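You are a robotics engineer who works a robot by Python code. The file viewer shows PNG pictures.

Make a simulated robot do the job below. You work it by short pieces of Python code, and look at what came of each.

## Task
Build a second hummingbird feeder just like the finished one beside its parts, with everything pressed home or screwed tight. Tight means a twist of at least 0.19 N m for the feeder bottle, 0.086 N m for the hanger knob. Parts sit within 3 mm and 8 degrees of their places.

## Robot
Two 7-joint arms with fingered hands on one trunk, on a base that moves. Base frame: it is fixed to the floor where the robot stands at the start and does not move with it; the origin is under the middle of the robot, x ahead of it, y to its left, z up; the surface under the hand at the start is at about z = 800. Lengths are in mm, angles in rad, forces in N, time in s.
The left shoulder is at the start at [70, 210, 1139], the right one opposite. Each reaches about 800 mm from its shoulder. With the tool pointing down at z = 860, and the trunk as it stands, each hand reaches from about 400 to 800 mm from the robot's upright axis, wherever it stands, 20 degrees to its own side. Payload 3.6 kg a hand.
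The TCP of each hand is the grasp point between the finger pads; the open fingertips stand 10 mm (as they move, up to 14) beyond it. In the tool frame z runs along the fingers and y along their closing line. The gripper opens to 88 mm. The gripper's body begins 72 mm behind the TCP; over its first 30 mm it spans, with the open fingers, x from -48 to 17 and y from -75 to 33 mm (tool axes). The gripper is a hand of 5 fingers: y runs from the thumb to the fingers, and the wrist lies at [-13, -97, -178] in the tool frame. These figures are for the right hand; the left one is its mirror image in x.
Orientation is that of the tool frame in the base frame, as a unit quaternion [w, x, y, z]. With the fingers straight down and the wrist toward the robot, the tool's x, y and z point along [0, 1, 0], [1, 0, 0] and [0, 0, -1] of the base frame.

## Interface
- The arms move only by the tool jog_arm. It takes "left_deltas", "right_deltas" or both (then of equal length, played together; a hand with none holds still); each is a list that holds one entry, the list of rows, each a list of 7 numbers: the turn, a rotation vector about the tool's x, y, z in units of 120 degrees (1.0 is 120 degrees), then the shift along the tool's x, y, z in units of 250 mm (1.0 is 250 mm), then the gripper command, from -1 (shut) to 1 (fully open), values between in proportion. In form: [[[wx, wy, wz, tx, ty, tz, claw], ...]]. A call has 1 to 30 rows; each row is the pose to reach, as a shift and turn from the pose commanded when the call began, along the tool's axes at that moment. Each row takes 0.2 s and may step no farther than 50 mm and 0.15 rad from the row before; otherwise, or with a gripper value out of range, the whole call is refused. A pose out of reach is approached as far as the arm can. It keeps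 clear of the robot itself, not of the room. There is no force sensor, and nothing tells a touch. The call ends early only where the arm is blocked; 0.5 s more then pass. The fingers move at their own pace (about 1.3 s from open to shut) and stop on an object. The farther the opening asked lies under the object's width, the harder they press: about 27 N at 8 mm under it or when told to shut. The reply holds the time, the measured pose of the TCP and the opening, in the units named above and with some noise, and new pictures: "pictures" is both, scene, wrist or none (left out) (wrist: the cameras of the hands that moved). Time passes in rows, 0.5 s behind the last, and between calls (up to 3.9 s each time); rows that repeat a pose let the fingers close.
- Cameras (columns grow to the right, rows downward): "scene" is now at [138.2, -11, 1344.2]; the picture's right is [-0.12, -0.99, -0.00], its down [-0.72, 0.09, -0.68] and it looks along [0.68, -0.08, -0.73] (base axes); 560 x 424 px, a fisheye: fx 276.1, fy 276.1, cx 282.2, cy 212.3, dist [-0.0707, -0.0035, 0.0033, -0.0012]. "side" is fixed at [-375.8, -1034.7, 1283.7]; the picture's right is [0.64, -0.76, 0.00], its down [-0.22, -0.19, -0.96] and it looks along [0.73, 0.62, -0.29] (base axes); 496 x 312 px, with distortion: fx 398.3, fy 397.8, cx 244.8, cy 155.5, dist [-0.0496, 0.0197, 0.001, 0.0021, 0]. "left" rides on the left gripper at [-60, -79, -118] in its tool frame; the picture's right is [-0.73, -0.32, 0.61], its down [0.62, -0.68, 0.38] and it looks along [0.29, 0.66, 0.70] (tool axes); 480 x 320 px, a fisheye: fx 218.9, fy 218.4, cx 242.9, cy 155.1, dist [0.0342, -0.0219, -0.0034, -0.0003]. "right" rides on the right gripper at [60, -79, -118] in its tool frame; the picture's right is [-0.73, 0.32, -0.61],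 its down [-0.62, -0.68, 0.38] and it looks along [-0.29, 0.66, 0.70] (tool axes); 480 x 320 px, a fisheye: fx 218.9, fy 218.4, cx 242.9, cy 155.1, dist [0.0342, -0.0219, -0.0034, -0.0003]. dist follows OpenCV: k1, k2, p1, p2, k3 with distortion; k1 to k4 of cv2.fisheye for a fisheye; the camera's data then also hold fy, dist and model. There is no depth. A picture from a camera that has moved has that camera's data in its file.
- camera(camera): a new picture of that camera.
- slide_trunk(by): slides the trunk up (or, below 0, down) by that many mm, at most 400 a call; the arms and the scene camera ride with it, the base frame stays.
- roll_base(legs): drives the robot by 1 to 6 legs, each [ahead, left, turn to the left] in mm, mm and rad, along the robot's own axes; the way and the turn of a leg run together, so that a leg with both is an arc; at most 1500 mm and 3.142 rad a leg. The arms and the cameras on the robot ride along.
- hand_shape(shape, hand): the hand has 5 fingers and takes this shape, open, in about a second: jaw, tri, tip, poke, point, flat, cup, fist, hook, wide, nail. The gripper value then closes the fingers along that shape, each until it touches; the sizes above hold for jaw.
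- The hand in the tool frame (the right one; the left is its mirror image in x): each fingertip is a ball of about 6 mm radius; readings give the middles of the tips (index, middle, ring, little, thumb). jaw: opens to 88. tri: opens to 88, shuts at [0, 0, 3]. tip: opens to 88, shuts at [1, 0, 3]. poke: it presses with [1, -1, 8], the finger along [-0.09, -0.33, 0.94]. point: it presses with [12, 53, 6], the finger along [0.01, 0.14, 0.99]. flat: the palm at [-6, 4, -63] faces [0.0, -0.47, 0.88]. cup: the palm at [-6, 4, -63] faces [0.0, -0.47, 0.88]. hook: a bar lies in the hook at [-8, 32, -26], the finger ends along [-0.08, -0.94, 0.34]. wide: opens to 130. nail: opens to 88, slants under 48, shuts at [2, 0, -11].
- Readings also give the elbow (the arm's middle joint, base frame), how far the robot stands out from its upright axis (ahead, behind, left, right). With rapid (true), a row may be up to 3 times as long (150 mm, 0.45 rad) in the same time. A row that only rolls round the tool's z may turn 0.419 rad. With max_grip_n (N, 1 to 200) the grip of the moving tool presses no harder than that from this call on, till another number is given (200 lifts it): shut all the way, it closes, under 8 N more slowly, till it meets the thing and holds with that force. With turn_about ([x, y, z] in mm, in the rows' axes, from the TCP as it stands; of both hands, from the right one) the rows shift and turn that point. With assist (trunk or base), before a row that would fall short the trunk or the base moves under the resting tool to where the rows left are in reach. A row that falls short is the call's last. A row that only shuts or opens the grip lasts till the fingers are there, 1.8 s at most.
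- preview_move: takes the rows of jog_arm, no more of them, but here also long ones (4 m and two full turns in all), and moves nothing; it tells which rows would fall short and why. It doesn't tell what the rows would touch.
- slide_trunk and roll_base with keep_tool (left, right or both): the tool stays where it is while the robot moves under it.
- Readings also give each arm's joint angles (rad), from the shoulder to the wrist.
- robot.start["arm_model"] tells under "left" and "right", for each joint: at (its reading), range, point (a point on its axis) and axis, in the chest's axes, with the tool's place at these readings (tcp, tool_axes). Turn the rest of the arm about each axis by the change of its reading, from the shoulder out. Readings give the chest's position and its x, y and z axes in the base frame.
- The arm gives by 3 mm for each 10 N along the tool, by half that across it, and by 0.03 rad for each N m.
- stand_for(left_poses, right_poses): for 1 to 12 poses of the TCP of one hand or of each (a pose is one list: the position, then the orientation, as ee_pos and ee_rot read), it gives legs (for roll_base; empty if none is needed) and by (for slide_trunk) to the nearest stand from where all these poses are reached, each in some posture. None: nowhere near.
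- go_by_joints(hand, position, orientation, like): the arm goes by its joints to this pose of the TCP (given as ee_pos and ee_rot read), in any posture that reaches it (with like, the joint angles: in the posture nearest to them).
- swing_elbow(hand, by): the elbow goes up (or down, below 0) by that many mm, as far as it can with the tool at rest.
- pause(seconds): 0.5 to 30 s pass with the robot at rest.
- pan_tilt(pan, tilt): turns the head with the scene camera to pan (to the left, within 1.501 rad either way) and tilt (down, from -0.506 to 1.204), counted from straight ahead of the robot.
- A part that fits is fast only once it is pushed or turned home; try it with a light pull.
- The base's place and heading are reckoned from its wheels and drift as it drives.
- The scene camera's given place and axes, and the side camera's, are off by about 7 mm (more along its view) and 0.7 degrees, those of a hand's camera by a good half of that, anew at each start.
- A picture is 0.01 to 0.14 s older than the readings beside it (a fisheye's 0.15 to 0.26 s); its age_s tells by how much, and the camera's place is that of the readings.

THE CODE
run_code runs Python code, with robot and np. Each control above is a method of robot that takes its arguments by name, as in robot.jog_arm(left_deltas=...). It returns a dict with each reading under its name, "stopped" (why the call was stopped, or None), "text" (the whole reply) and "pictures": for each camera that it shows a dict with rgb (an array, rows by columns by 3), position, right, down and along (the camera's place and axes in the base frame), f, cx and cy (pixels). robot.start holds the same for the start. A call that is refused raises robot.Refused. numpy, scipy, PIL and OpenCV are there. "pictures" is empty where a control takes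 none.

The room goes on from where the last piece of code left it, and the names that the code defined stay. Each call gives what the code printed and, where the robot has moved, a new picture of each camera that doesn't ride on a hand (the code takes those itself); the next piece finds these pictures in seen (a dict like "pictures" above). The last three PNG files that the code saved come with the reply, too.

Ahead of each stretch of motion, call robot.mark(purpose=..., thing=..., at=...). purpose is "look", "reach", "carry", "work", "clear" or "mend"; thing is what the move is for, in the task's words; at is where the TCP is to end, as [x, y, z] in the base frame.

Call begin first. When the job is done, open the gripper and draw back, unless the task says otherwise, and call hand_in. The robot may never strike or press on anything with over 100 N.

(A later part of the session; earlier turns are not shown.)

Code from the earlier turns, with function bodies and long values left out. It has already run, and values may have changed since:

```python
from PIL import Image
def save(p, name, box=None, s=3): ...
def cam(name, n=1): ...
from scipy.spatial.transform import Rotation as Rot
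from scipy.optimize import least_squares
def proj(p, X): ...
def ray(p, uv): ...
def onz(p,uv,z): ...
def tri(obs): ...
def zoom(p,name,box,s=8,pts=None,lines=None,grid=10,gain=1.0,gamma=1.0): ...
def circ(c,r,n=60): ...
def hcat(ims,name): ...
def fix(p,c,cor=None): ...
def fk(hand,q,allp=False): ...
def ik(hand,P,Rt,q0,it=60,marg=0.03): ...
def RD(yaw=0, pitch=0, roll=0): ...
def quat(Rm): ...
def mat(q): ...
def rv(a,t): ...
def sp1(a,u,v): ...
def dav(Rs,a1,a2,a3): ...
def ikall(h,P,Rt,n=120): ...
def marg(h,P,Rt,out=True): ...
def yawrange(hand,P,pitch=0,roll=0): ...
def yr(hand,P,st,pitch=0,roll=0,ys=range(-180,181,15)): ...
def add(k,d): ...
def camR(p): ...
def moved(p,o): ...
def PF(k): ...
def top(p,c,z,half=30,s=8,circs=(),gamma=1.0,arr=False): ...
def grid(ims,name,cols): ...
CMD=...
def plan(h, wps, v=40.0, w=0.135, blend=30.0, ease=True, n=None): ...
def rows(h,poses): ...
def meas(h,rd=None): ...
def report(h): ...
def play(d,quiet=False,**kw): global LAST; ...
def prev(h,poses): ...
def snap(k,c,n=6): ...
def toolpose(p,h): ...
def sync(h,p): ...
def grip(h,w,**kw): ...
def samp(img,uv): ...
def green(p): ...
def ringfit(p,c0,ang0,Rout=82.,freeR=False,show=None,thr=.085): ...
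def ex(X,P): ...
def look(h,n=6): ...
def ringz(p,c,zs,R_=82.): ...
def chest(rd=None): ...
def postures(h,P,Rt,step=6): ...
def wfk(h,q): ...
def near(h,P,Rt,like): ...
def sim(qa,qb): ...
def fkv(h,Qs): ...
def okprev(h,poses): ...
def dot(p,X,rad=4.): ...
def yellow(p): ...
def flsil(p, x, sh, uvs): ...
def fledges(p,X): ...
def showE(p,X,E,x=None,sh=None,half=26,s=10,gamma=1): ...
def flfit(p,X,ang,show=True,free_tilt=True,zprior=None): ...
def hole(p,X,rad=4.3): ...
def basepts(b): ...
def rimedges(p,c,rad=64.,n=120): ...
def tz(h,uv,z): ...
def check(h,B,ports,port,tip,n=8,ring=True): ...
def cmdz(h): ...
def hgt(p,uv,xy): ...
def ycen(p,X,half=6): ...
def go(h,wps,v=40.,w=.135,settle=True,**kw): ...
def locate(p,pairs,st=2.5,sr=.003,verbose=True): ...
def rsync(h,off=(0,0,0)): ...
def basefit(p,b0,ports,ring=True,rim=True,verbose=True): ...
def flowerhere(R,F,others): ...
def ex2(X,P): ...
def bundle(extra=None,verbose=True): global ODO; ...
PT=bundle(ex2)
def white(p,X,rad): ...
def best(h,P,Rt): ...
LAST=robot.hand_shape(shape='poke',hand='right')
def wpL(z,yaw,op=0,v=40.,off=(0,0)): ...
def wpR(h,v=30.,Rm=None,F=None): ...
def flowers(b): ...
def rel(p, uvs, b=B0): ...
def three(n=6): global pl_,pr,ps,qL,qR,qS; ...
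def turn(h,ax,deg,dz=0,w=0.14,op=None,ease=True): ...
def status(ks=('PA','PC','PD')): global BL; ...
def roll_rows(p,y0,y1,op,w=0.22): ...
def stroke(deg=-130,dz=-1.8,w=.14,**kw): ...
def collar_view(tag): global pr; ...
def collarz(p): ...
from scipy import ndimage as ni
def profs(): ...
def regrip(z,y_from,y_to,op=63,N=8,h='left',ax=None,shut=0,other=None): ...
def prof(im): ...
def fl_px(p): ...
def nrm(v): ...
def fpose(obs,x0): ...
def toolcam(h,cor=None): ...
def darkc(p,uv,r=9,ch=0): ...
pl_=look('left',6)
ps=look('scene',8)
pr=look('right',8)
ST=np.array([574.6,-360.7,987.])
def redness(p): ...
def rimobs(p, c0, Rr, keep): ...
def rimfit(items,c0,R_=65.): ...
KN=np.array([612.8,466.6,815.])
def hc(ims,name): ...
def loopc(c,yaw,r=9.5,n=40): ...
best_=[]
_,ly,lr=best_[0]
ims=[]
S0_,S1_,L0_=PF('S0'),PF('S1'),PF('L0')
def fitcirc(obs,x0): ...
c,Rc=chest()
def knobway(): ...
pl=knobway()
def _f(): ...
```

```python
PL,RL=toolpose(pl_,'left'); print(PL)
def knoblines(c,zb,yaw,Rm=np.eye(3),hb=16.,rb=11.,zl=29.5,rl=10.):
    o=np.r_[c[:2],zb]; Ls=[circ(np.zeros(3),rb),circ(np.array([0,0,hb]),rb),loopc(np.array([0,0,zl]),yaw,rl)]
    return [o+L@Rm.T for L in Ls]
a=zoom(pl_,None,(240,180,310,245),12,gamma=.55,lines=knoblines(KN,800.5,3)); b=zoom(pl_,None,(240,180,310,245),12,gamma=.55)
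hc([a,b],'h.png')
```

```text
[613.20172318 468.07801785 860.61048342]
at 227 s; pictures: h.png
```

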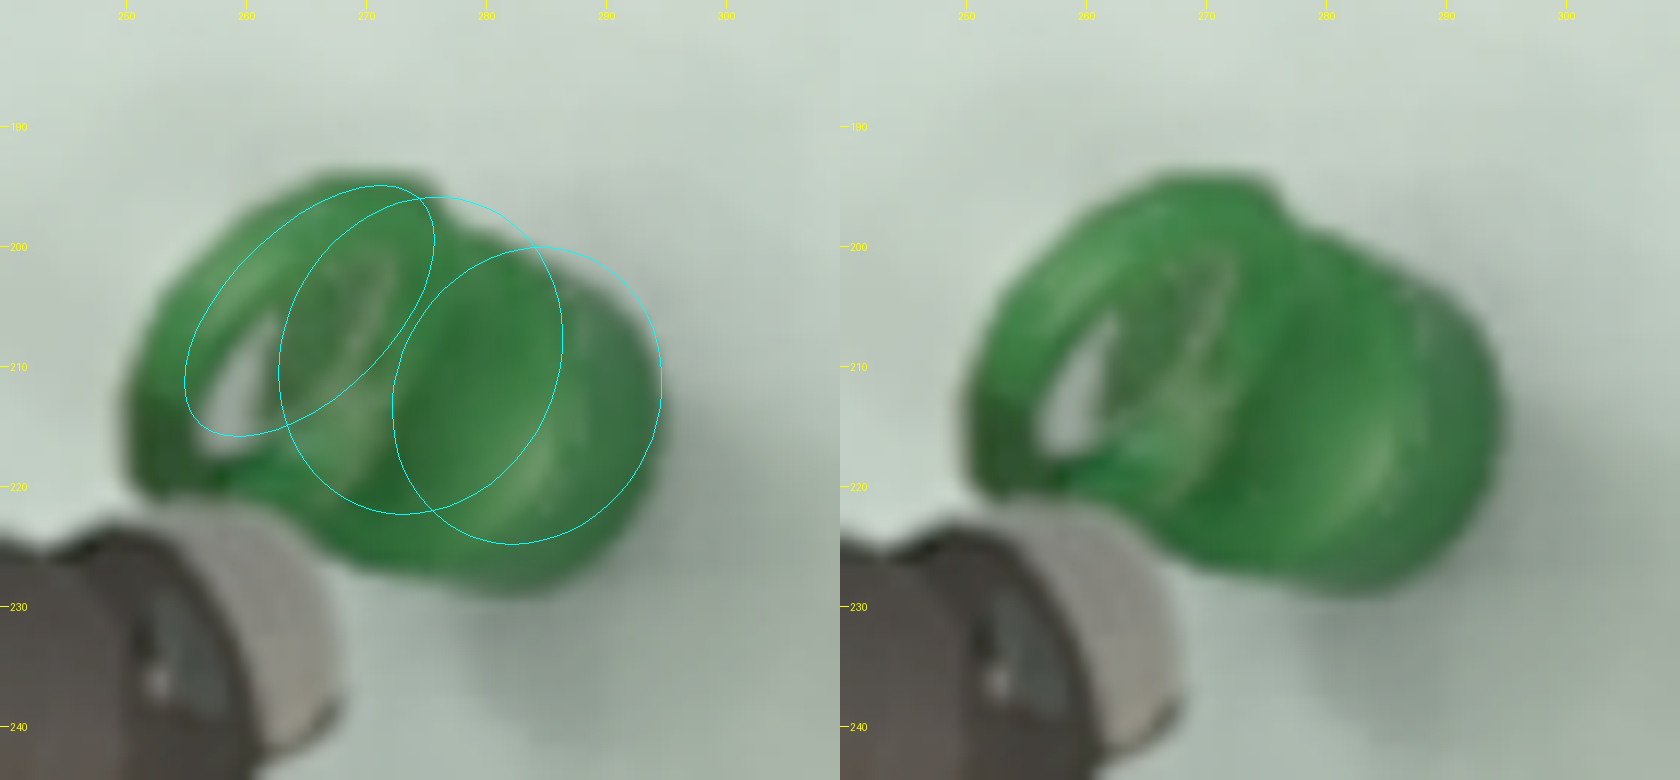

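```python
def kmask(p,box,sat=(.12,.30)):
    im=p['rgb'].astype(float)[box[1]:box[3],box[0]:box[2]]
    s=(im[...,1]-np.maximum(im[...,0],im[...,2]))/(im[...,1]+15)
    vv,uu=np.mgrid[box[1]:box[3],box[0]:box[2]]
    return im,s,np.stack([uu.ravel(),vv.ravel()],1)
def kdist(p,D,o,Rm,yaw,S):
    rb,hb,rl,rt,zl=S
    Dl=D@Rm; Pl=(p['position']-o)@Rm
    zs_=np.linspace(0,hb,9)
    t=(zs_[None,:]-Pl[2])/Dl[:,2:3]; X=Pl[None,None,:2]+t[...,None]*Dl[:,None,:2]
    A=X[:,0]; Bv=X[:,-1]-A; tt=np.clip(-(A*Bv).sum(1)/(Bv*Bv).sum(1),0,1)
    dc=np.linalg.norm(A+tt[:,None]*Bv,axis=1)-rb
    L=loopc(np.array([0,0,zl]),yaw,rl,90)-Pl
    dl=np.sqrt(np.maximum((L**2).sum(1)[None,:]-(Dl@L.T)**2,0)).min(1)-rt
    return np.minimum(dc,dl)
box=(240,185,305,238)
im,s_,UVs=kmask(pl_,box); D_=ray(pl_,UVs)
obsm=np.clip((150-im[...,0])/110,0,1); bg=ni.median_filter(im[...,0],1)
gm=np.clip((s_-.10)/.2,0,1).ravel()
valid=~((UVs[:,1]>219+np.maximum(0,UVs[:,0]-259)*.55)&(UVs[:,0]<270))
def _res(x):
    d=kdist(pl_,D_,np.r_[x[:2],800.8],np.eye(3),x[2],x[3:])
    return np.r_[(1/(1+np.exp(np.clip(d/.35,-30,30)))-gm)[valid],(x[4]-16.5)*.5,(x[7]-29.5)*.5]
s=least_squares(_res,[610,465,3,11.5,16.5,10,2.5,29.5],diff_step=None,x_scale=[1,1,5,1,1,1,1,1],loss='soft_l1',f_scale=.3)
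print(s.x.round(2),s.cost); KS=s.x[3:]; K0=np.r_[s.x[:2],800.8]; KY=s.x[2]
print('in tool',RL.T@(K0-PL))
zoom(pl_,'h.png',(240,180,310,245),12,gamma=.55,lines=knoblines(K0,800.8,KY,hb=KS[1],rb=KS[0],zl=KS[4],rl=KS[2]))
print(onz(pl_,(248,262),825),onz(pl_,(264,261),812),onz(pl_,(256,251.5),825))
```

```text
[610.36 465.11   6.88  12.27  16.32  10.68   2.88  29.64] 3.4889277544408213
in tool [ 2.10336018 -3.49584115 59.81247336]
[570.24662715 447.12869482 825.        ] [575.78281464 443.4293079  812.        ] [581.27320573 448.54610391 825.        ]
at 227 s; pictures: h.png
```

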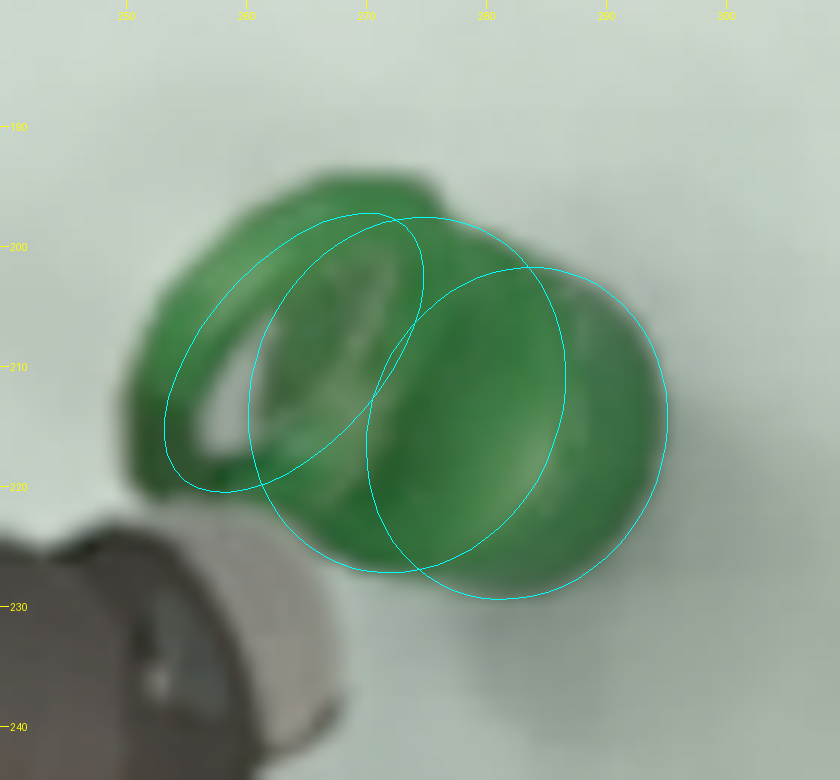

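```python
def _f():
    pa,Ra,_=CMD['left']; Rb=RD(80); pb=pa+Ra@np.array([1.9,-3.2,0])-Rb@np.array([.3,-.7,0]); pb[2]=812.8
    pl=plan('left',[(pb+[0,0,34],RD(78),40,12),(pb+[0,0,10],Rb,37,13),(pb,Rb,36,6)])
    pl+=[(pb,Rb,36),(pb,Rb,0)]
    assert okprev('left',pl)
    robot.mark(purpose='reach',thing='hanger knob',at=[float(v) for v in pb])
    play({'left':pl},max_grip_n=14); print(LAST['left_fingertips'])
_f()
pl_=look('left',6)
zoom(pl_,'l.png',(180,130,300,260),8,gamma=.65)
```

```text
left t 230.5 pos [613.2 463.  812.2] err [ 1.4 -1.6 -0.6] roterr [-0.002 -0.002 -0.002] w 17.1 q [1.566, 1.204, -2.185, 0.967, 1.204, -0.871, 1.497] stopped None
[[-6.9, 14.0, 3.3], [8.9, 11.3, 2.1], [19.6, -5.9, -51.3], [30.7, -6.4, -56.9], [0.0, -15.5, 2.4]]
at 231 s; pictures: scene, side, l.png
```

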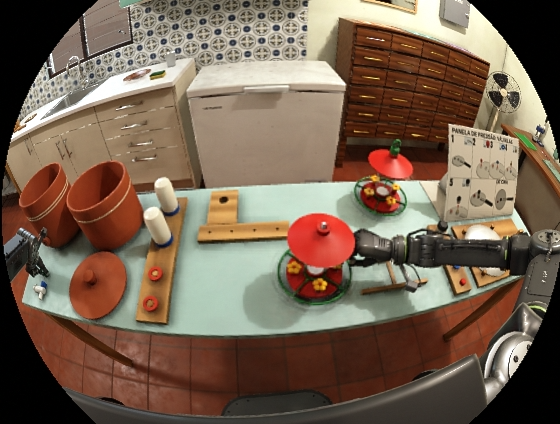

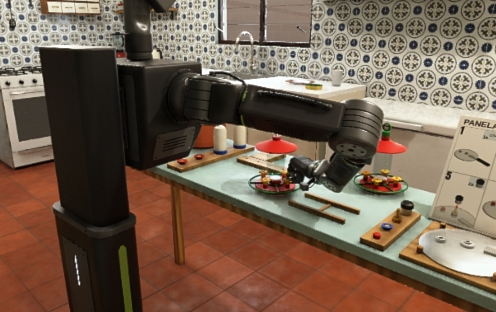

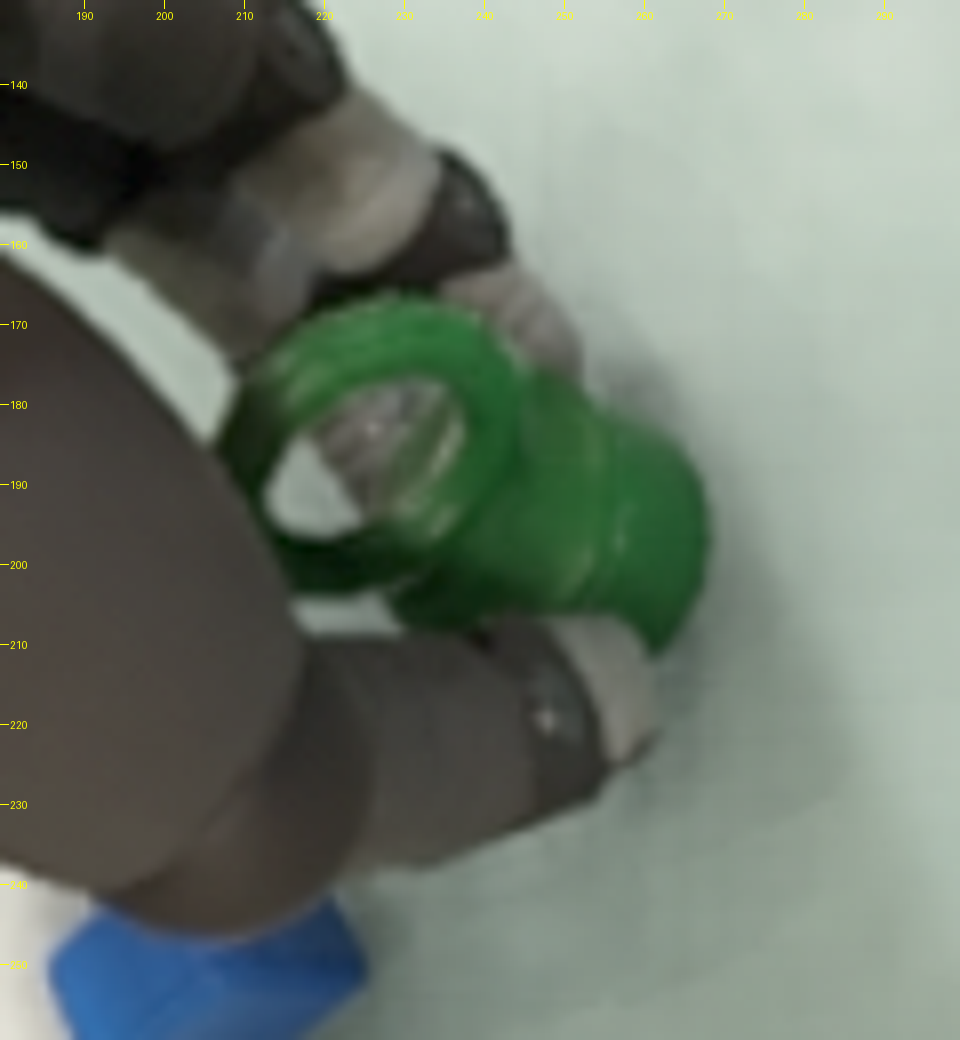

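```python
KG0=pl_
def _f():
    pa,Ra,_=CMD['left']; Rb=RD(-10)
    pb=np.r_[ST[:2]+[1.4,-0.3],1004.5]-Rb@np.array([.5,-1,0])
    pl=plan('left',[(pa+[0,0,14],Ra,0,10),(pa+[-2,-6,62],RD(78),0,28),([600,390,915],RD(68),0,40),([592,220,968],RD(46),0,44),([618,-20,1012],RD(14),0,44),([594,-270,1026],RD(-6),0,44),(pb+[1,10,17],Rb,0,30),(pb+[0,0,8],Rb,0,12),(pb,Rb,0,7)])
    a,b=pl[-2],pl[-1]; pl=pl[:-1]+[(b[0]+.08*(a[0]-b[0]),b[1],b[2]),b]
    print(len(pl),[p[0].round() for p in pl])
    assert len(pl)<=30 and okprev('left',pl)
    robot.mark(purpose='carry',thing='hanger knob',at=[float(v) for v in pb])
    play({'left':pl}); report('right'); print(LAST['left_fingertips'])
_f()
three(8)
zoom(pl_,'l.png',(180,130,320,270),7,gamma=.65)
zoom(pr,'r.png',(270,10,360,100),11,gamma=.6)
zoom(ps,'s.png',(295,185,355,245),14,gamma=.7)
```

```text
28 [array([612., 465., 818.]), array([612., 464., 831.]), array([611., 461., 856.]), array([608., 447., 881.]), array([603., 414., 901.]), array([600., 379., 918.]), array([598., 338., 931.]), array([596., 296., 944.]), array([594., 255., 957.]), array([593., 214., 969.]), array([597., 172., 977.]), array([602., 129., 985.]), array([606.,  87., 992.]), array([ 611.,   45., 1000.]), array([ 616.,    3., 1008.]), array([ 616.,  -40., 1013.]), array([ 612.,  -83., 1016.]), array([ 608., -126., 1018.]), array([ 604., -169., 1020.]), array([ 600., -212., 1023.]), array([ 595., -254., 1025.]), array([ 590., -288., 1025.]), array([ 585., -317., 1023.]), array([ 579., -345., 1021.]), array([ 577., -359., 1015.]), array([ 577., -362., 1008.]), array([ 577., -362., 1005.]), array([ 577., -362., 1004.])]
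left t 237.4 pos [ 576.2 -361.8 1005.7] err [-0.7 -0.1  1.2] roterr [-0.    -0.003 -0.002] w 17.0 q [2.082, -0.028, -1.869, 1.815, 1.328, -1.218, 1.759] stopped None
right t 237.4 pos [ 575.  -410.5  852.3] err [-1.3 -0.6  0.4] roterr [ 0.007 -0.    -0.002] w 0.0 q [1.363, 1.248, -2.066, 1.841, 0.354, 0.644, 0.707] stopped None
[[-6.9, 14.0, 3.3], [8.9, 11.3, 2.1], [21.1, -3.2, -54.8], [31.3, -3.6, -59.5], [0.5, -15.2, 2.1]]
at 237 s; pictures: scene, side, l.png, r.png, s.png
```

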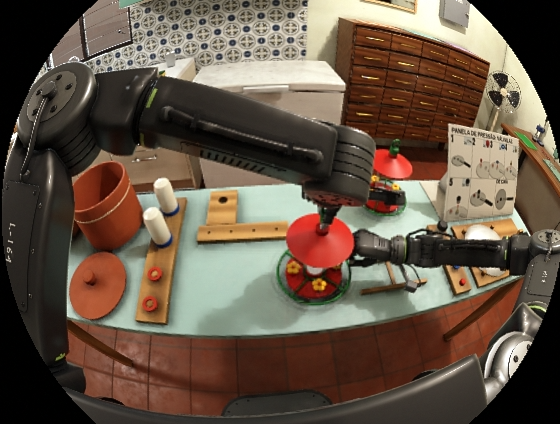

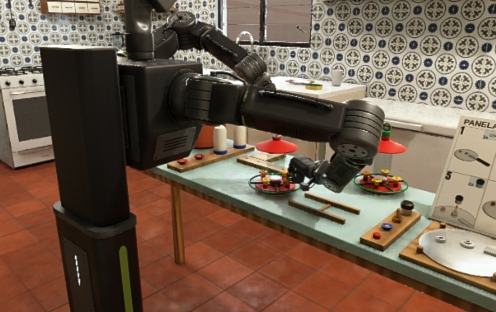

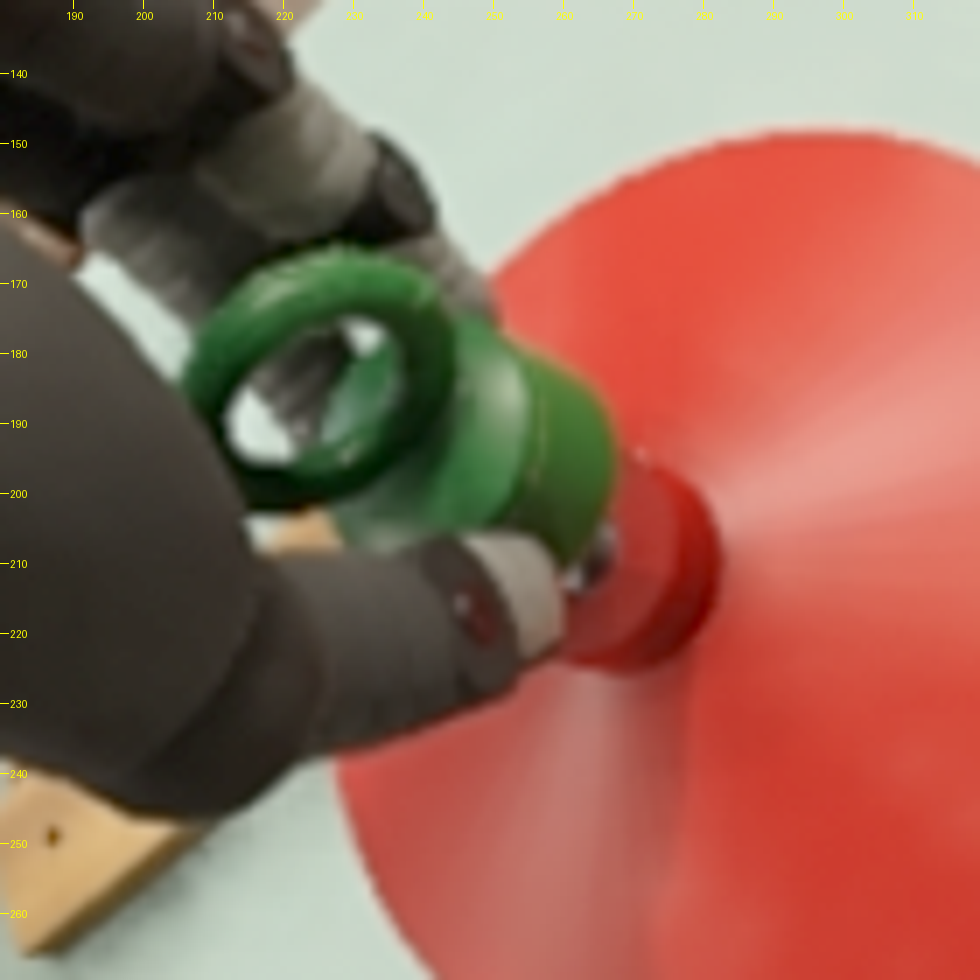

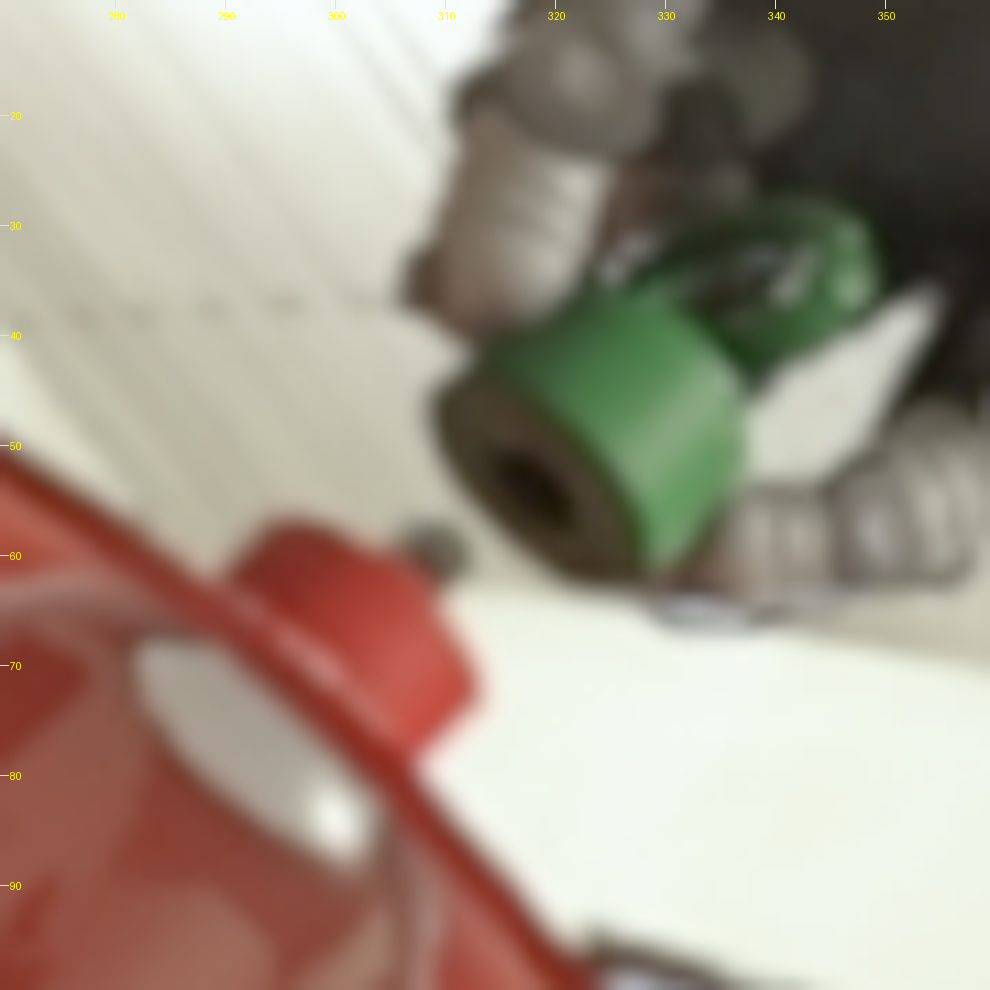

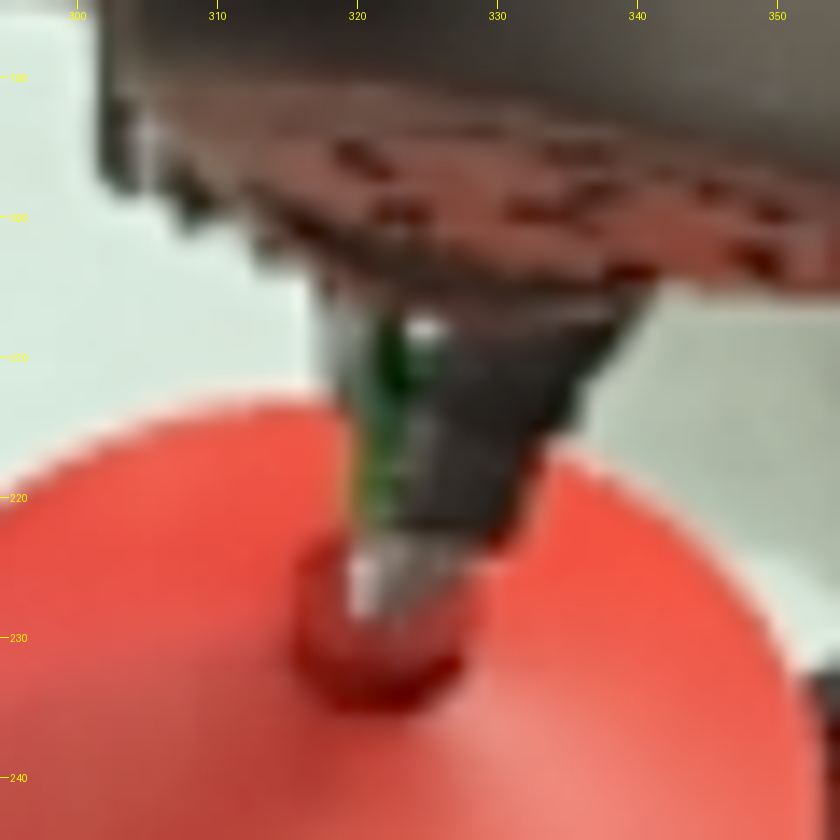

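```python
PL,RL=toolpose(pl_,'left'); print(PL)
EL=rimobs(pl_,np.array([574.6,-360.7,941]),65,lambda uv:True)
qR=dict(pr); qR['position']=pr['position']+np.array([-1,-.5,-.3])
ER=rimobs(qR,np.array([574.6,-360.7,941]),65,lambda uv:True)
# camera shifts so that the hub and stud lie on the known axis
def hublines(): return [circ(np.r_[ST[:2],974.],11.8),circ(np.r_[ST[:2],963.],11.8),circ(ST,4),circ(np.r_[ST[:2],974.],4),circ(np.r_[ST[:2],940.],64.7)]
box=(200,158,274,214)
im,s_,UVs=kmask(pl_,box); D_=ray(pl_,UVs)
gm=np.clip((s_+.02)/.16,0,1).ravel()
valid=(UVs[:,1]<204)&(UVs[:,0]>206+np.maximum(0,UVs[:,1]-185)*.6)
def kpose(x): return x[:3],Rot.from_rotvec([x[3],x[4],0]).as_matrix()
def _res(x):
    o,Rm=kpose(x); d=kdist(pl_,D_,o,Rm,x[5],[11.9,16.3,10.6,2.7,29.6])
    return np.r_[(1/(1+np.exp(np.clip(d/.35,-30,30)))-gm)[valid],(x[2]-(PL[2]-11.4))*2]
s=least_squares(_res,[PL[0],PL[1],PL[2]-11.4,0,0,KY-90],x_scale=[1,1,1,.03,.03,5],loss='soft_l1',f_scale=.3)
print(s.x[:3].round(1),np.degrees(s.x[3:5]).round(1),s.x[5].round(1),s.cost); Ko,KR=kpose(s.x); ky=s.x[5]
KL=[Ko+L@KR.T for L in knoblines(np.zeros(3),0,ky,hb=16.3,rb=11.9,zl=29.6,rl=10.6)]
zoom(pl_,'l.png',(195,155,295,235),11,gamma=.65,lines=hublines()+KL)
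zoom(qR,'r.png',(280,20,360,90),13,gamma=.6,lines=hublines()+KL)
zoom(pl_,'l2.png',(215,135,385,305),6,gamma=.65,lines=hublines())
```

```text
[ 575.88114293 -361.11558582 1005.51046659]
[ 575.7 -361.9  994.4] [ 3.9 -0. ] -82.3 45.882492316706255
at 237 s; pictures: l.png, r.png, l2.png
```

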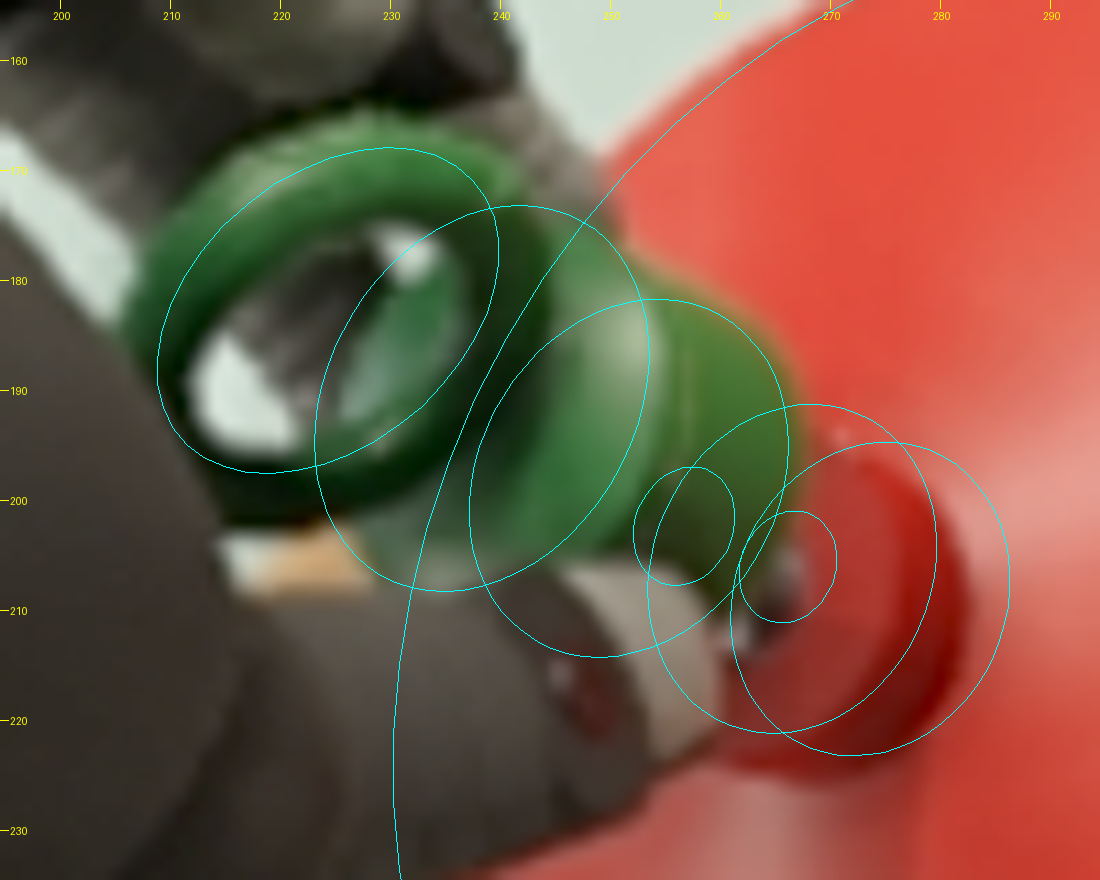

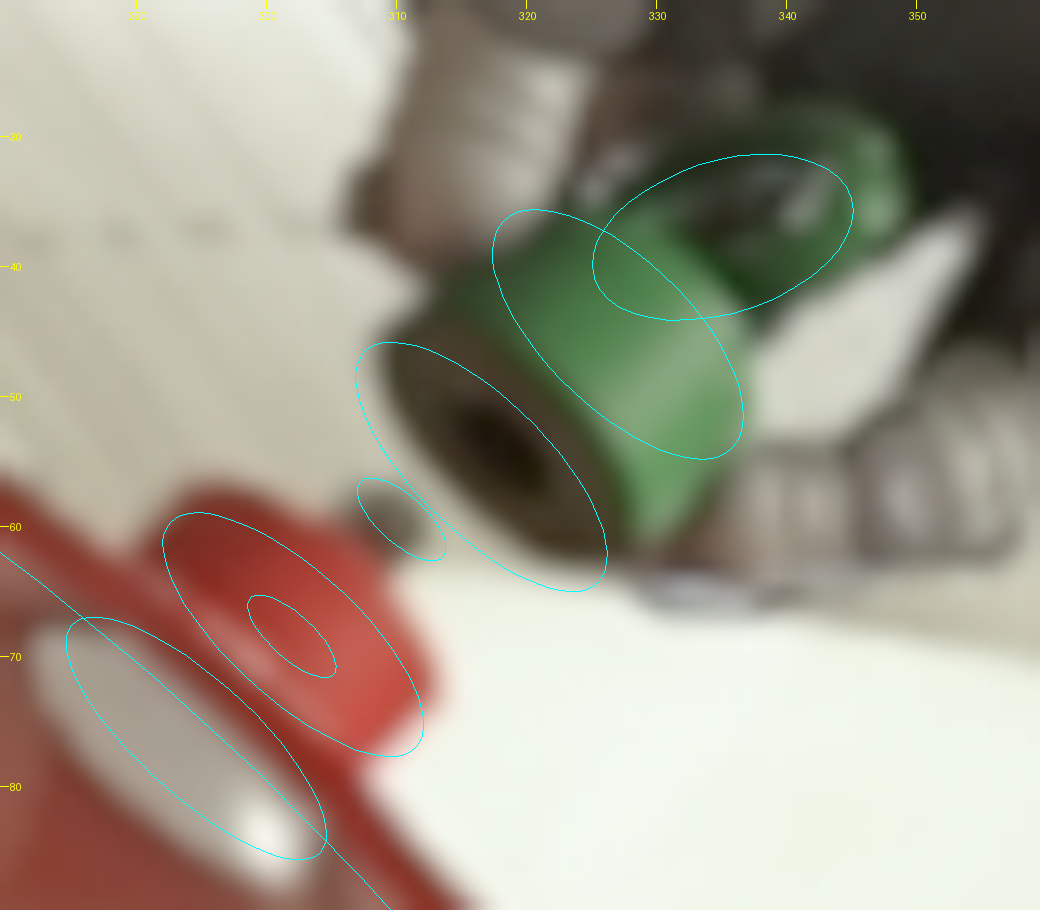

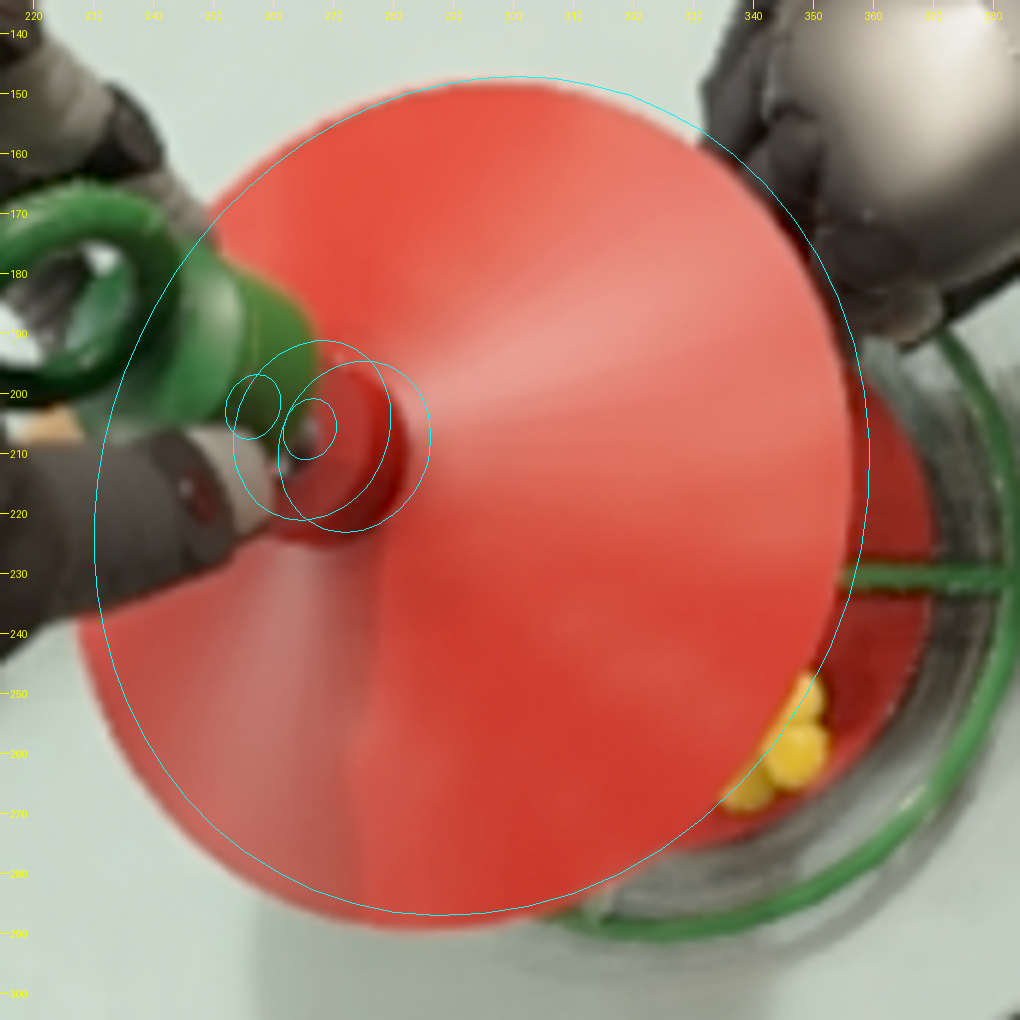

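```python
HT=np.r_[ST[:2],975.5]
def pin(p,X,uv):
    q=dict(p); D=np.ravel(ray(p,uv)); r=np.linalg.norm(X-p['position']); q['position']=X-D*r; print('shift',(q['position']-p['position']).round(1)); return q
def hublines(): return [circ(HT,11.6),circ(HT-[0,0,10],11.6),circ(np.r_[ST[:2],986.5],3.8),circ(np.r_[ST[:2],941.5],64.7)]
qL=pin(pl_,HT,(262.9,208.2)); qR=pin(pr,HT,(302.9,67.6))
K,res=tri([(qL,(252.8,197.5)),(qR,(318.3,53.3))]); print(K,res,K-HT)
KL=[K+L@KR.T for L in knoblines(np.zeros(3),0,ky,hb=16.3,rb=11.9,zl=29.6,rl=10.6)]
KL0=[K+L for L in knoblines(np.zeros(3),0,ky,hb=16.3,rb=11.9,zl=29.6,rl=10.6)]
zoom(qL,'l.png',(195,155,295,235),11,gamma=.65,lines=hublines()+KL)
zoom(qR,'r.png',(280,20,360,90),13,gamma=.6,lines=hublines()+KL)
zoom(qL,'l2.png',(215,135,385,305),6,gamma=.65,lines=hublines())
print(tri([(qL,(224.5,183.3)),(qR,(337,35.5))]))
```

```text
shift [ 0.6 -2.5 -0.5]
shift [-0.6  0.3  0.2]
[ 573.6 -365.7  995.6] [0.6, 0.6] [-1.  -5.  20.1]
(array([ 574.2, -366.9, 1025.4]), [0.4, 0.4])
at 237 s; pictures: l.png, r.png, l2.png
```

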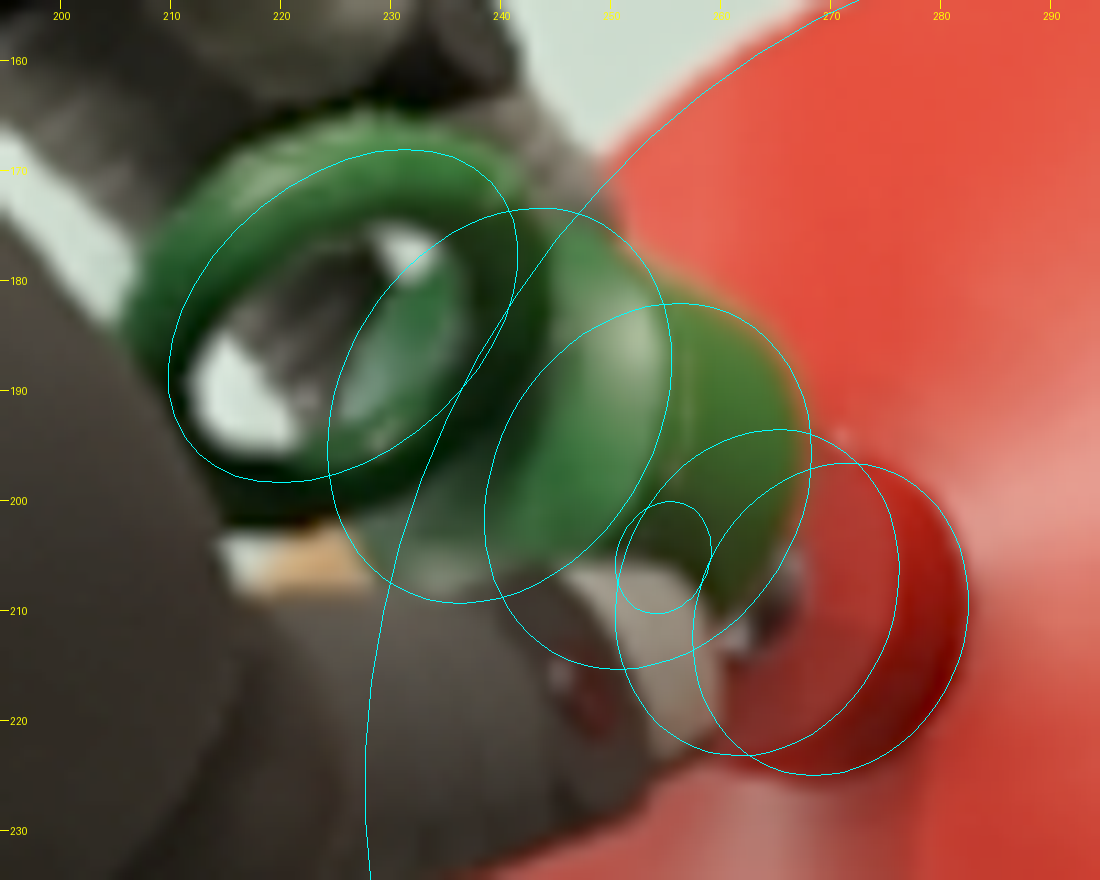

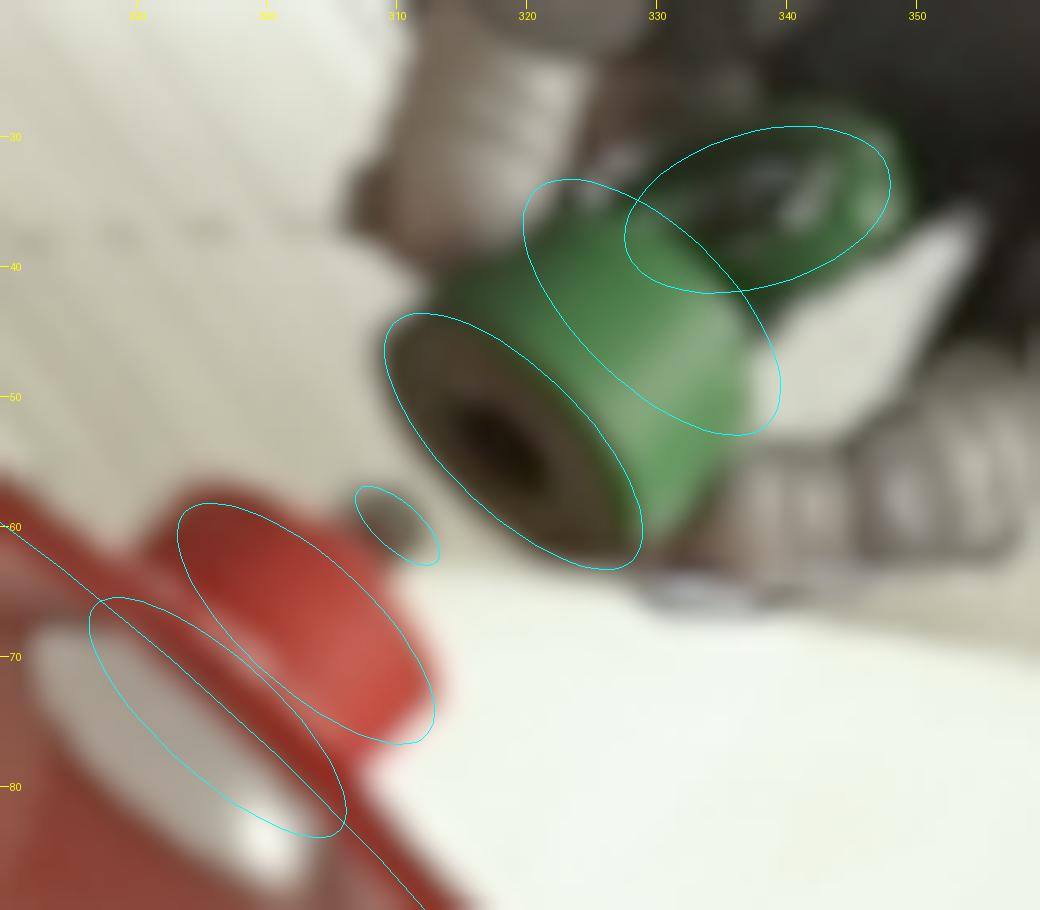

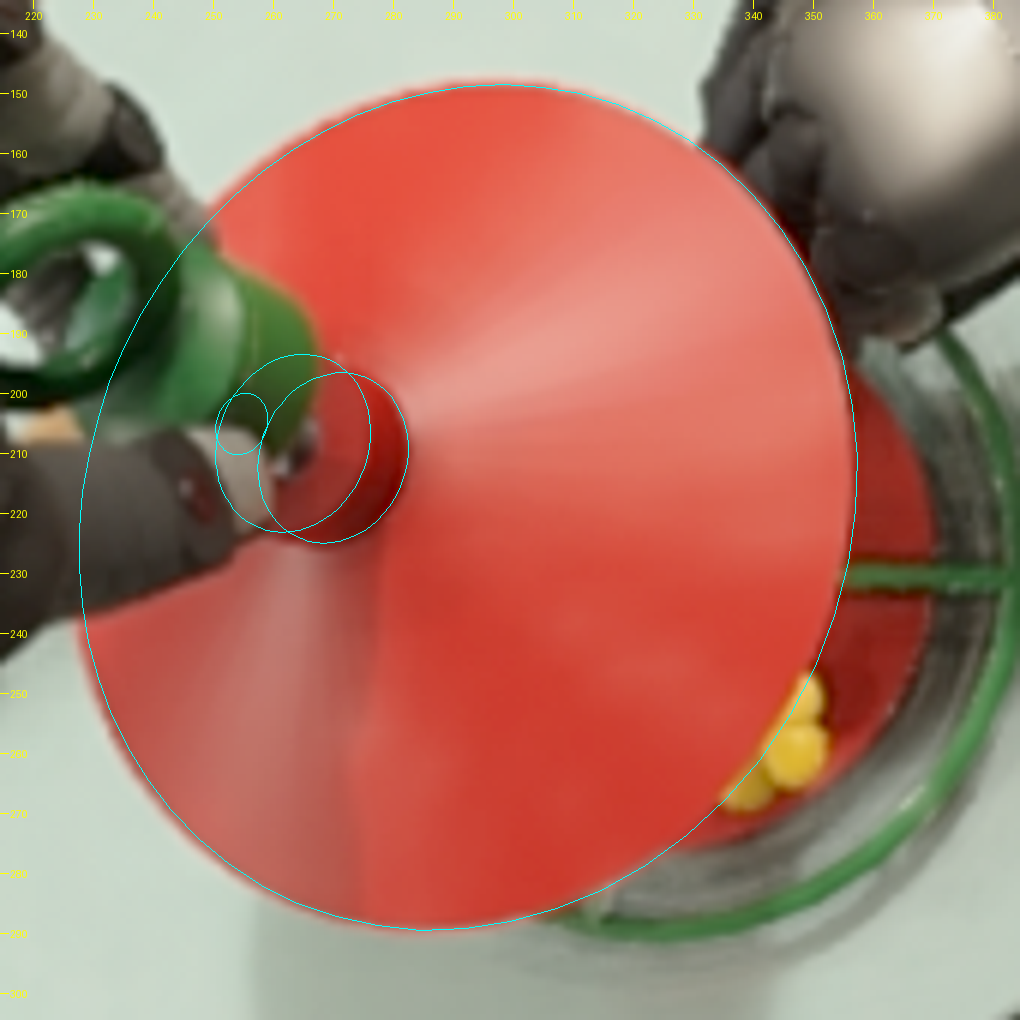

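```python
def _f():
    pa,Ra,_=CMD['left']; Rt=Rot.from_euler('x',-2.2,degrees=True).as_matrix(); cv=np.array([0,0,-11.])
    pb=pa+cv-Rt@cv+[0.3,4.4,-5.5]
    pl=[(pa+(pb-pa)*t,Rot.from_euler('x',-2.2*t,degrees=True).as_matrix()@Ra,0) for t in (.4,.8,1,1)]
    assert okprev('left',pl)
    robot.mark(purpose='carry',thing='hanger knob',at=[float(v) for v in pb])
    play({'left':pl}); report('right')
_f()
three(8)
PL,RL=toolpose(pl_,'left'); print(PL)
EL=rimobs(pl_,np.array([574.6,-359.7,941.5]),65,lambda uv:True)
xl=rimfit([(pl_,EL,0)],np.array([574.6,-359.7,941.5])) if False else None
zoom(pl_,'l.png',(195,155,295,235),11,gamma=.65)
zoom(pr,'r.png',(280,20,360,90),13,gamma=.6)
```

```text
left t 238.4 pos [ 576.  -356.   999.9] err [-1.2  0.8  0.9] roterr [ 0.002  0.    -0.002] w 17.0 q [2.066, 0.005, -1.878, 1.854, 1.293, -1.192, 1.792] stopped None
right t 238.4 pos [ 575.  -410.5  852.4] err [-1.3 -0.6  0.5] roterr [ 0.007 -0.    -0.002] w 0.0 q [1.363, 1.248, -2.066, 1.841, 0.353, 0.646, 0.707] stopped None
[ 576.07681508 -354.9042013   999.77221714]
at 238 s; pictures: scene, side, l.png, r.png
```

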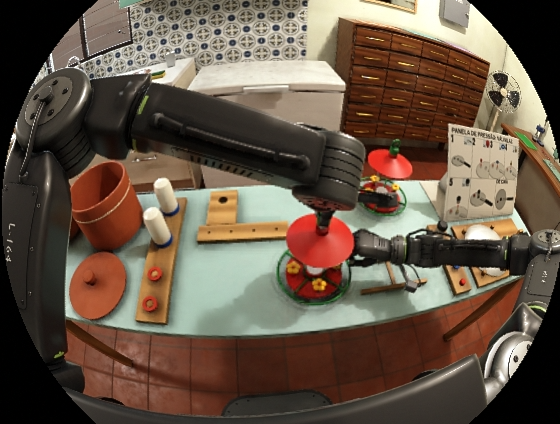

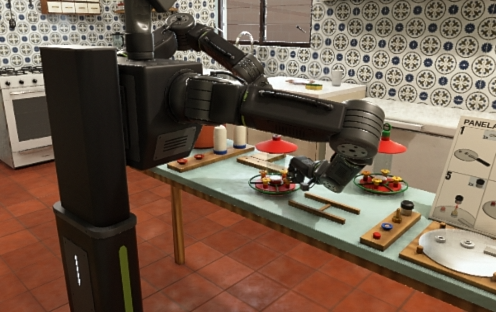

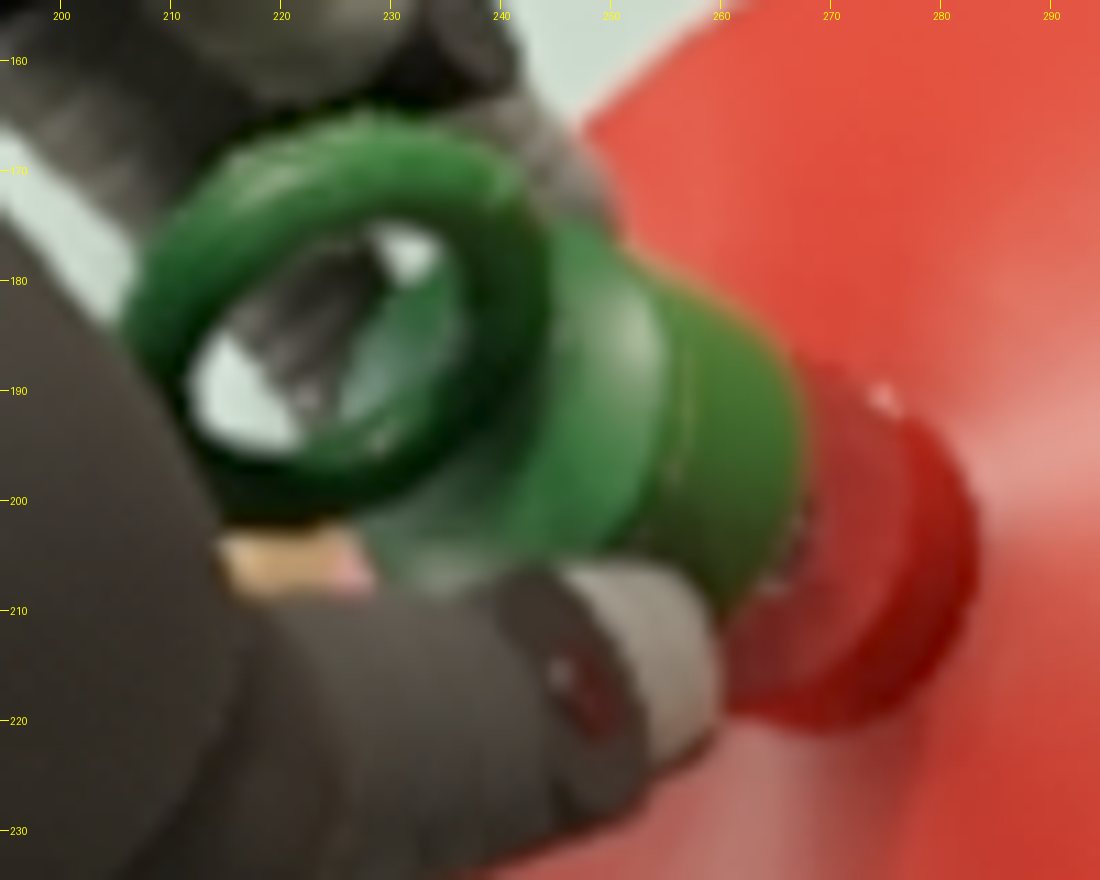

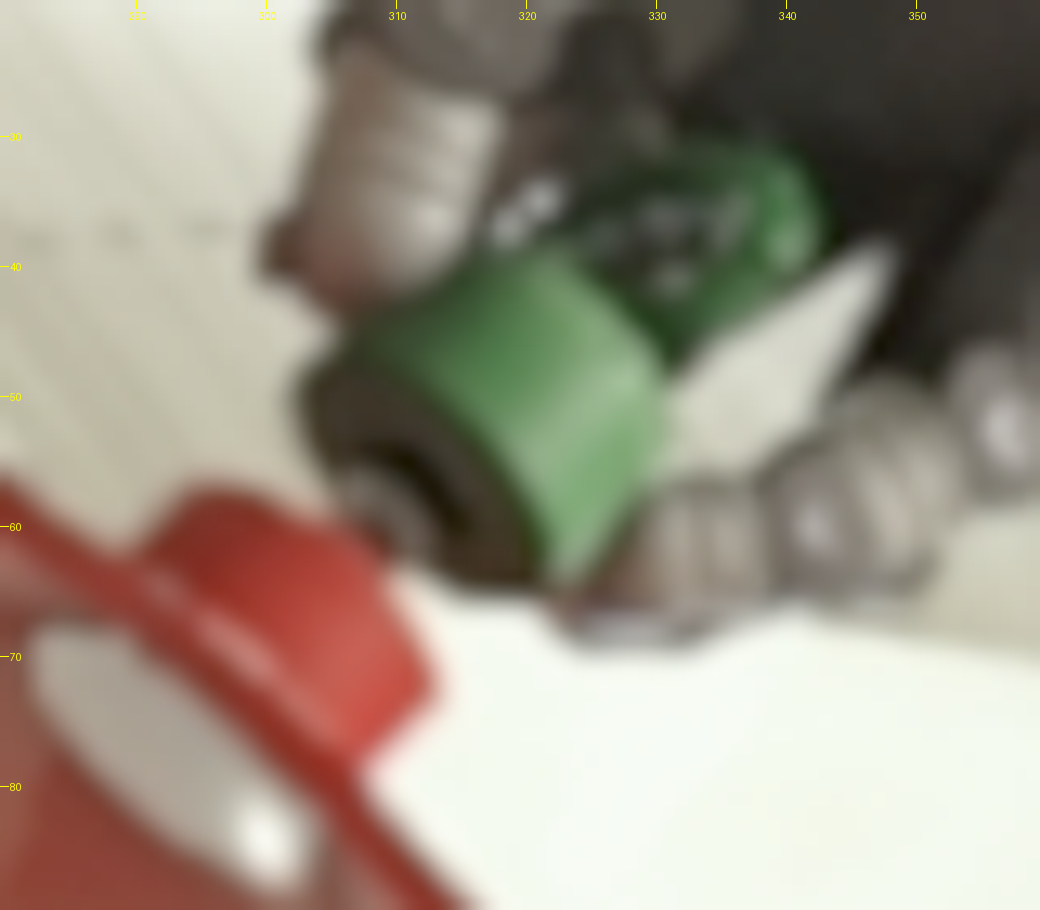

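```python
qL=pin(pl_,HT,(263.8,203.0)); qR=pin(pr,HT,(302.6,67.3))
K,res=tri([(qL,(252.4,197.5)),(qR,(311.9,56.4))]); print(K,res,K-HT)
KL0=[K+L for L in knoblines(np.zeros(3),0,ky,hb=15.,rb=11.7,zl=29.6,rl=10.6)]
zoom(qL,'l.png',(195,155,295,235),11,gamma=.65,lines=hublines()+KL0)
zoom(qR,'r.png',(280,20,360,90),13,gamma=.6,lines=hublines()+KL0+[circ(K,3.8)])
```

```text
shift [ 1.2 -3.2 -0.1]
shift [-0.3  0.1  0.2]
[ 574.4 -360.6  990.8] [0.4, 0.4] [-0.2  0.1 15.3]
at 238 s; pictures: l.png, r.png
```

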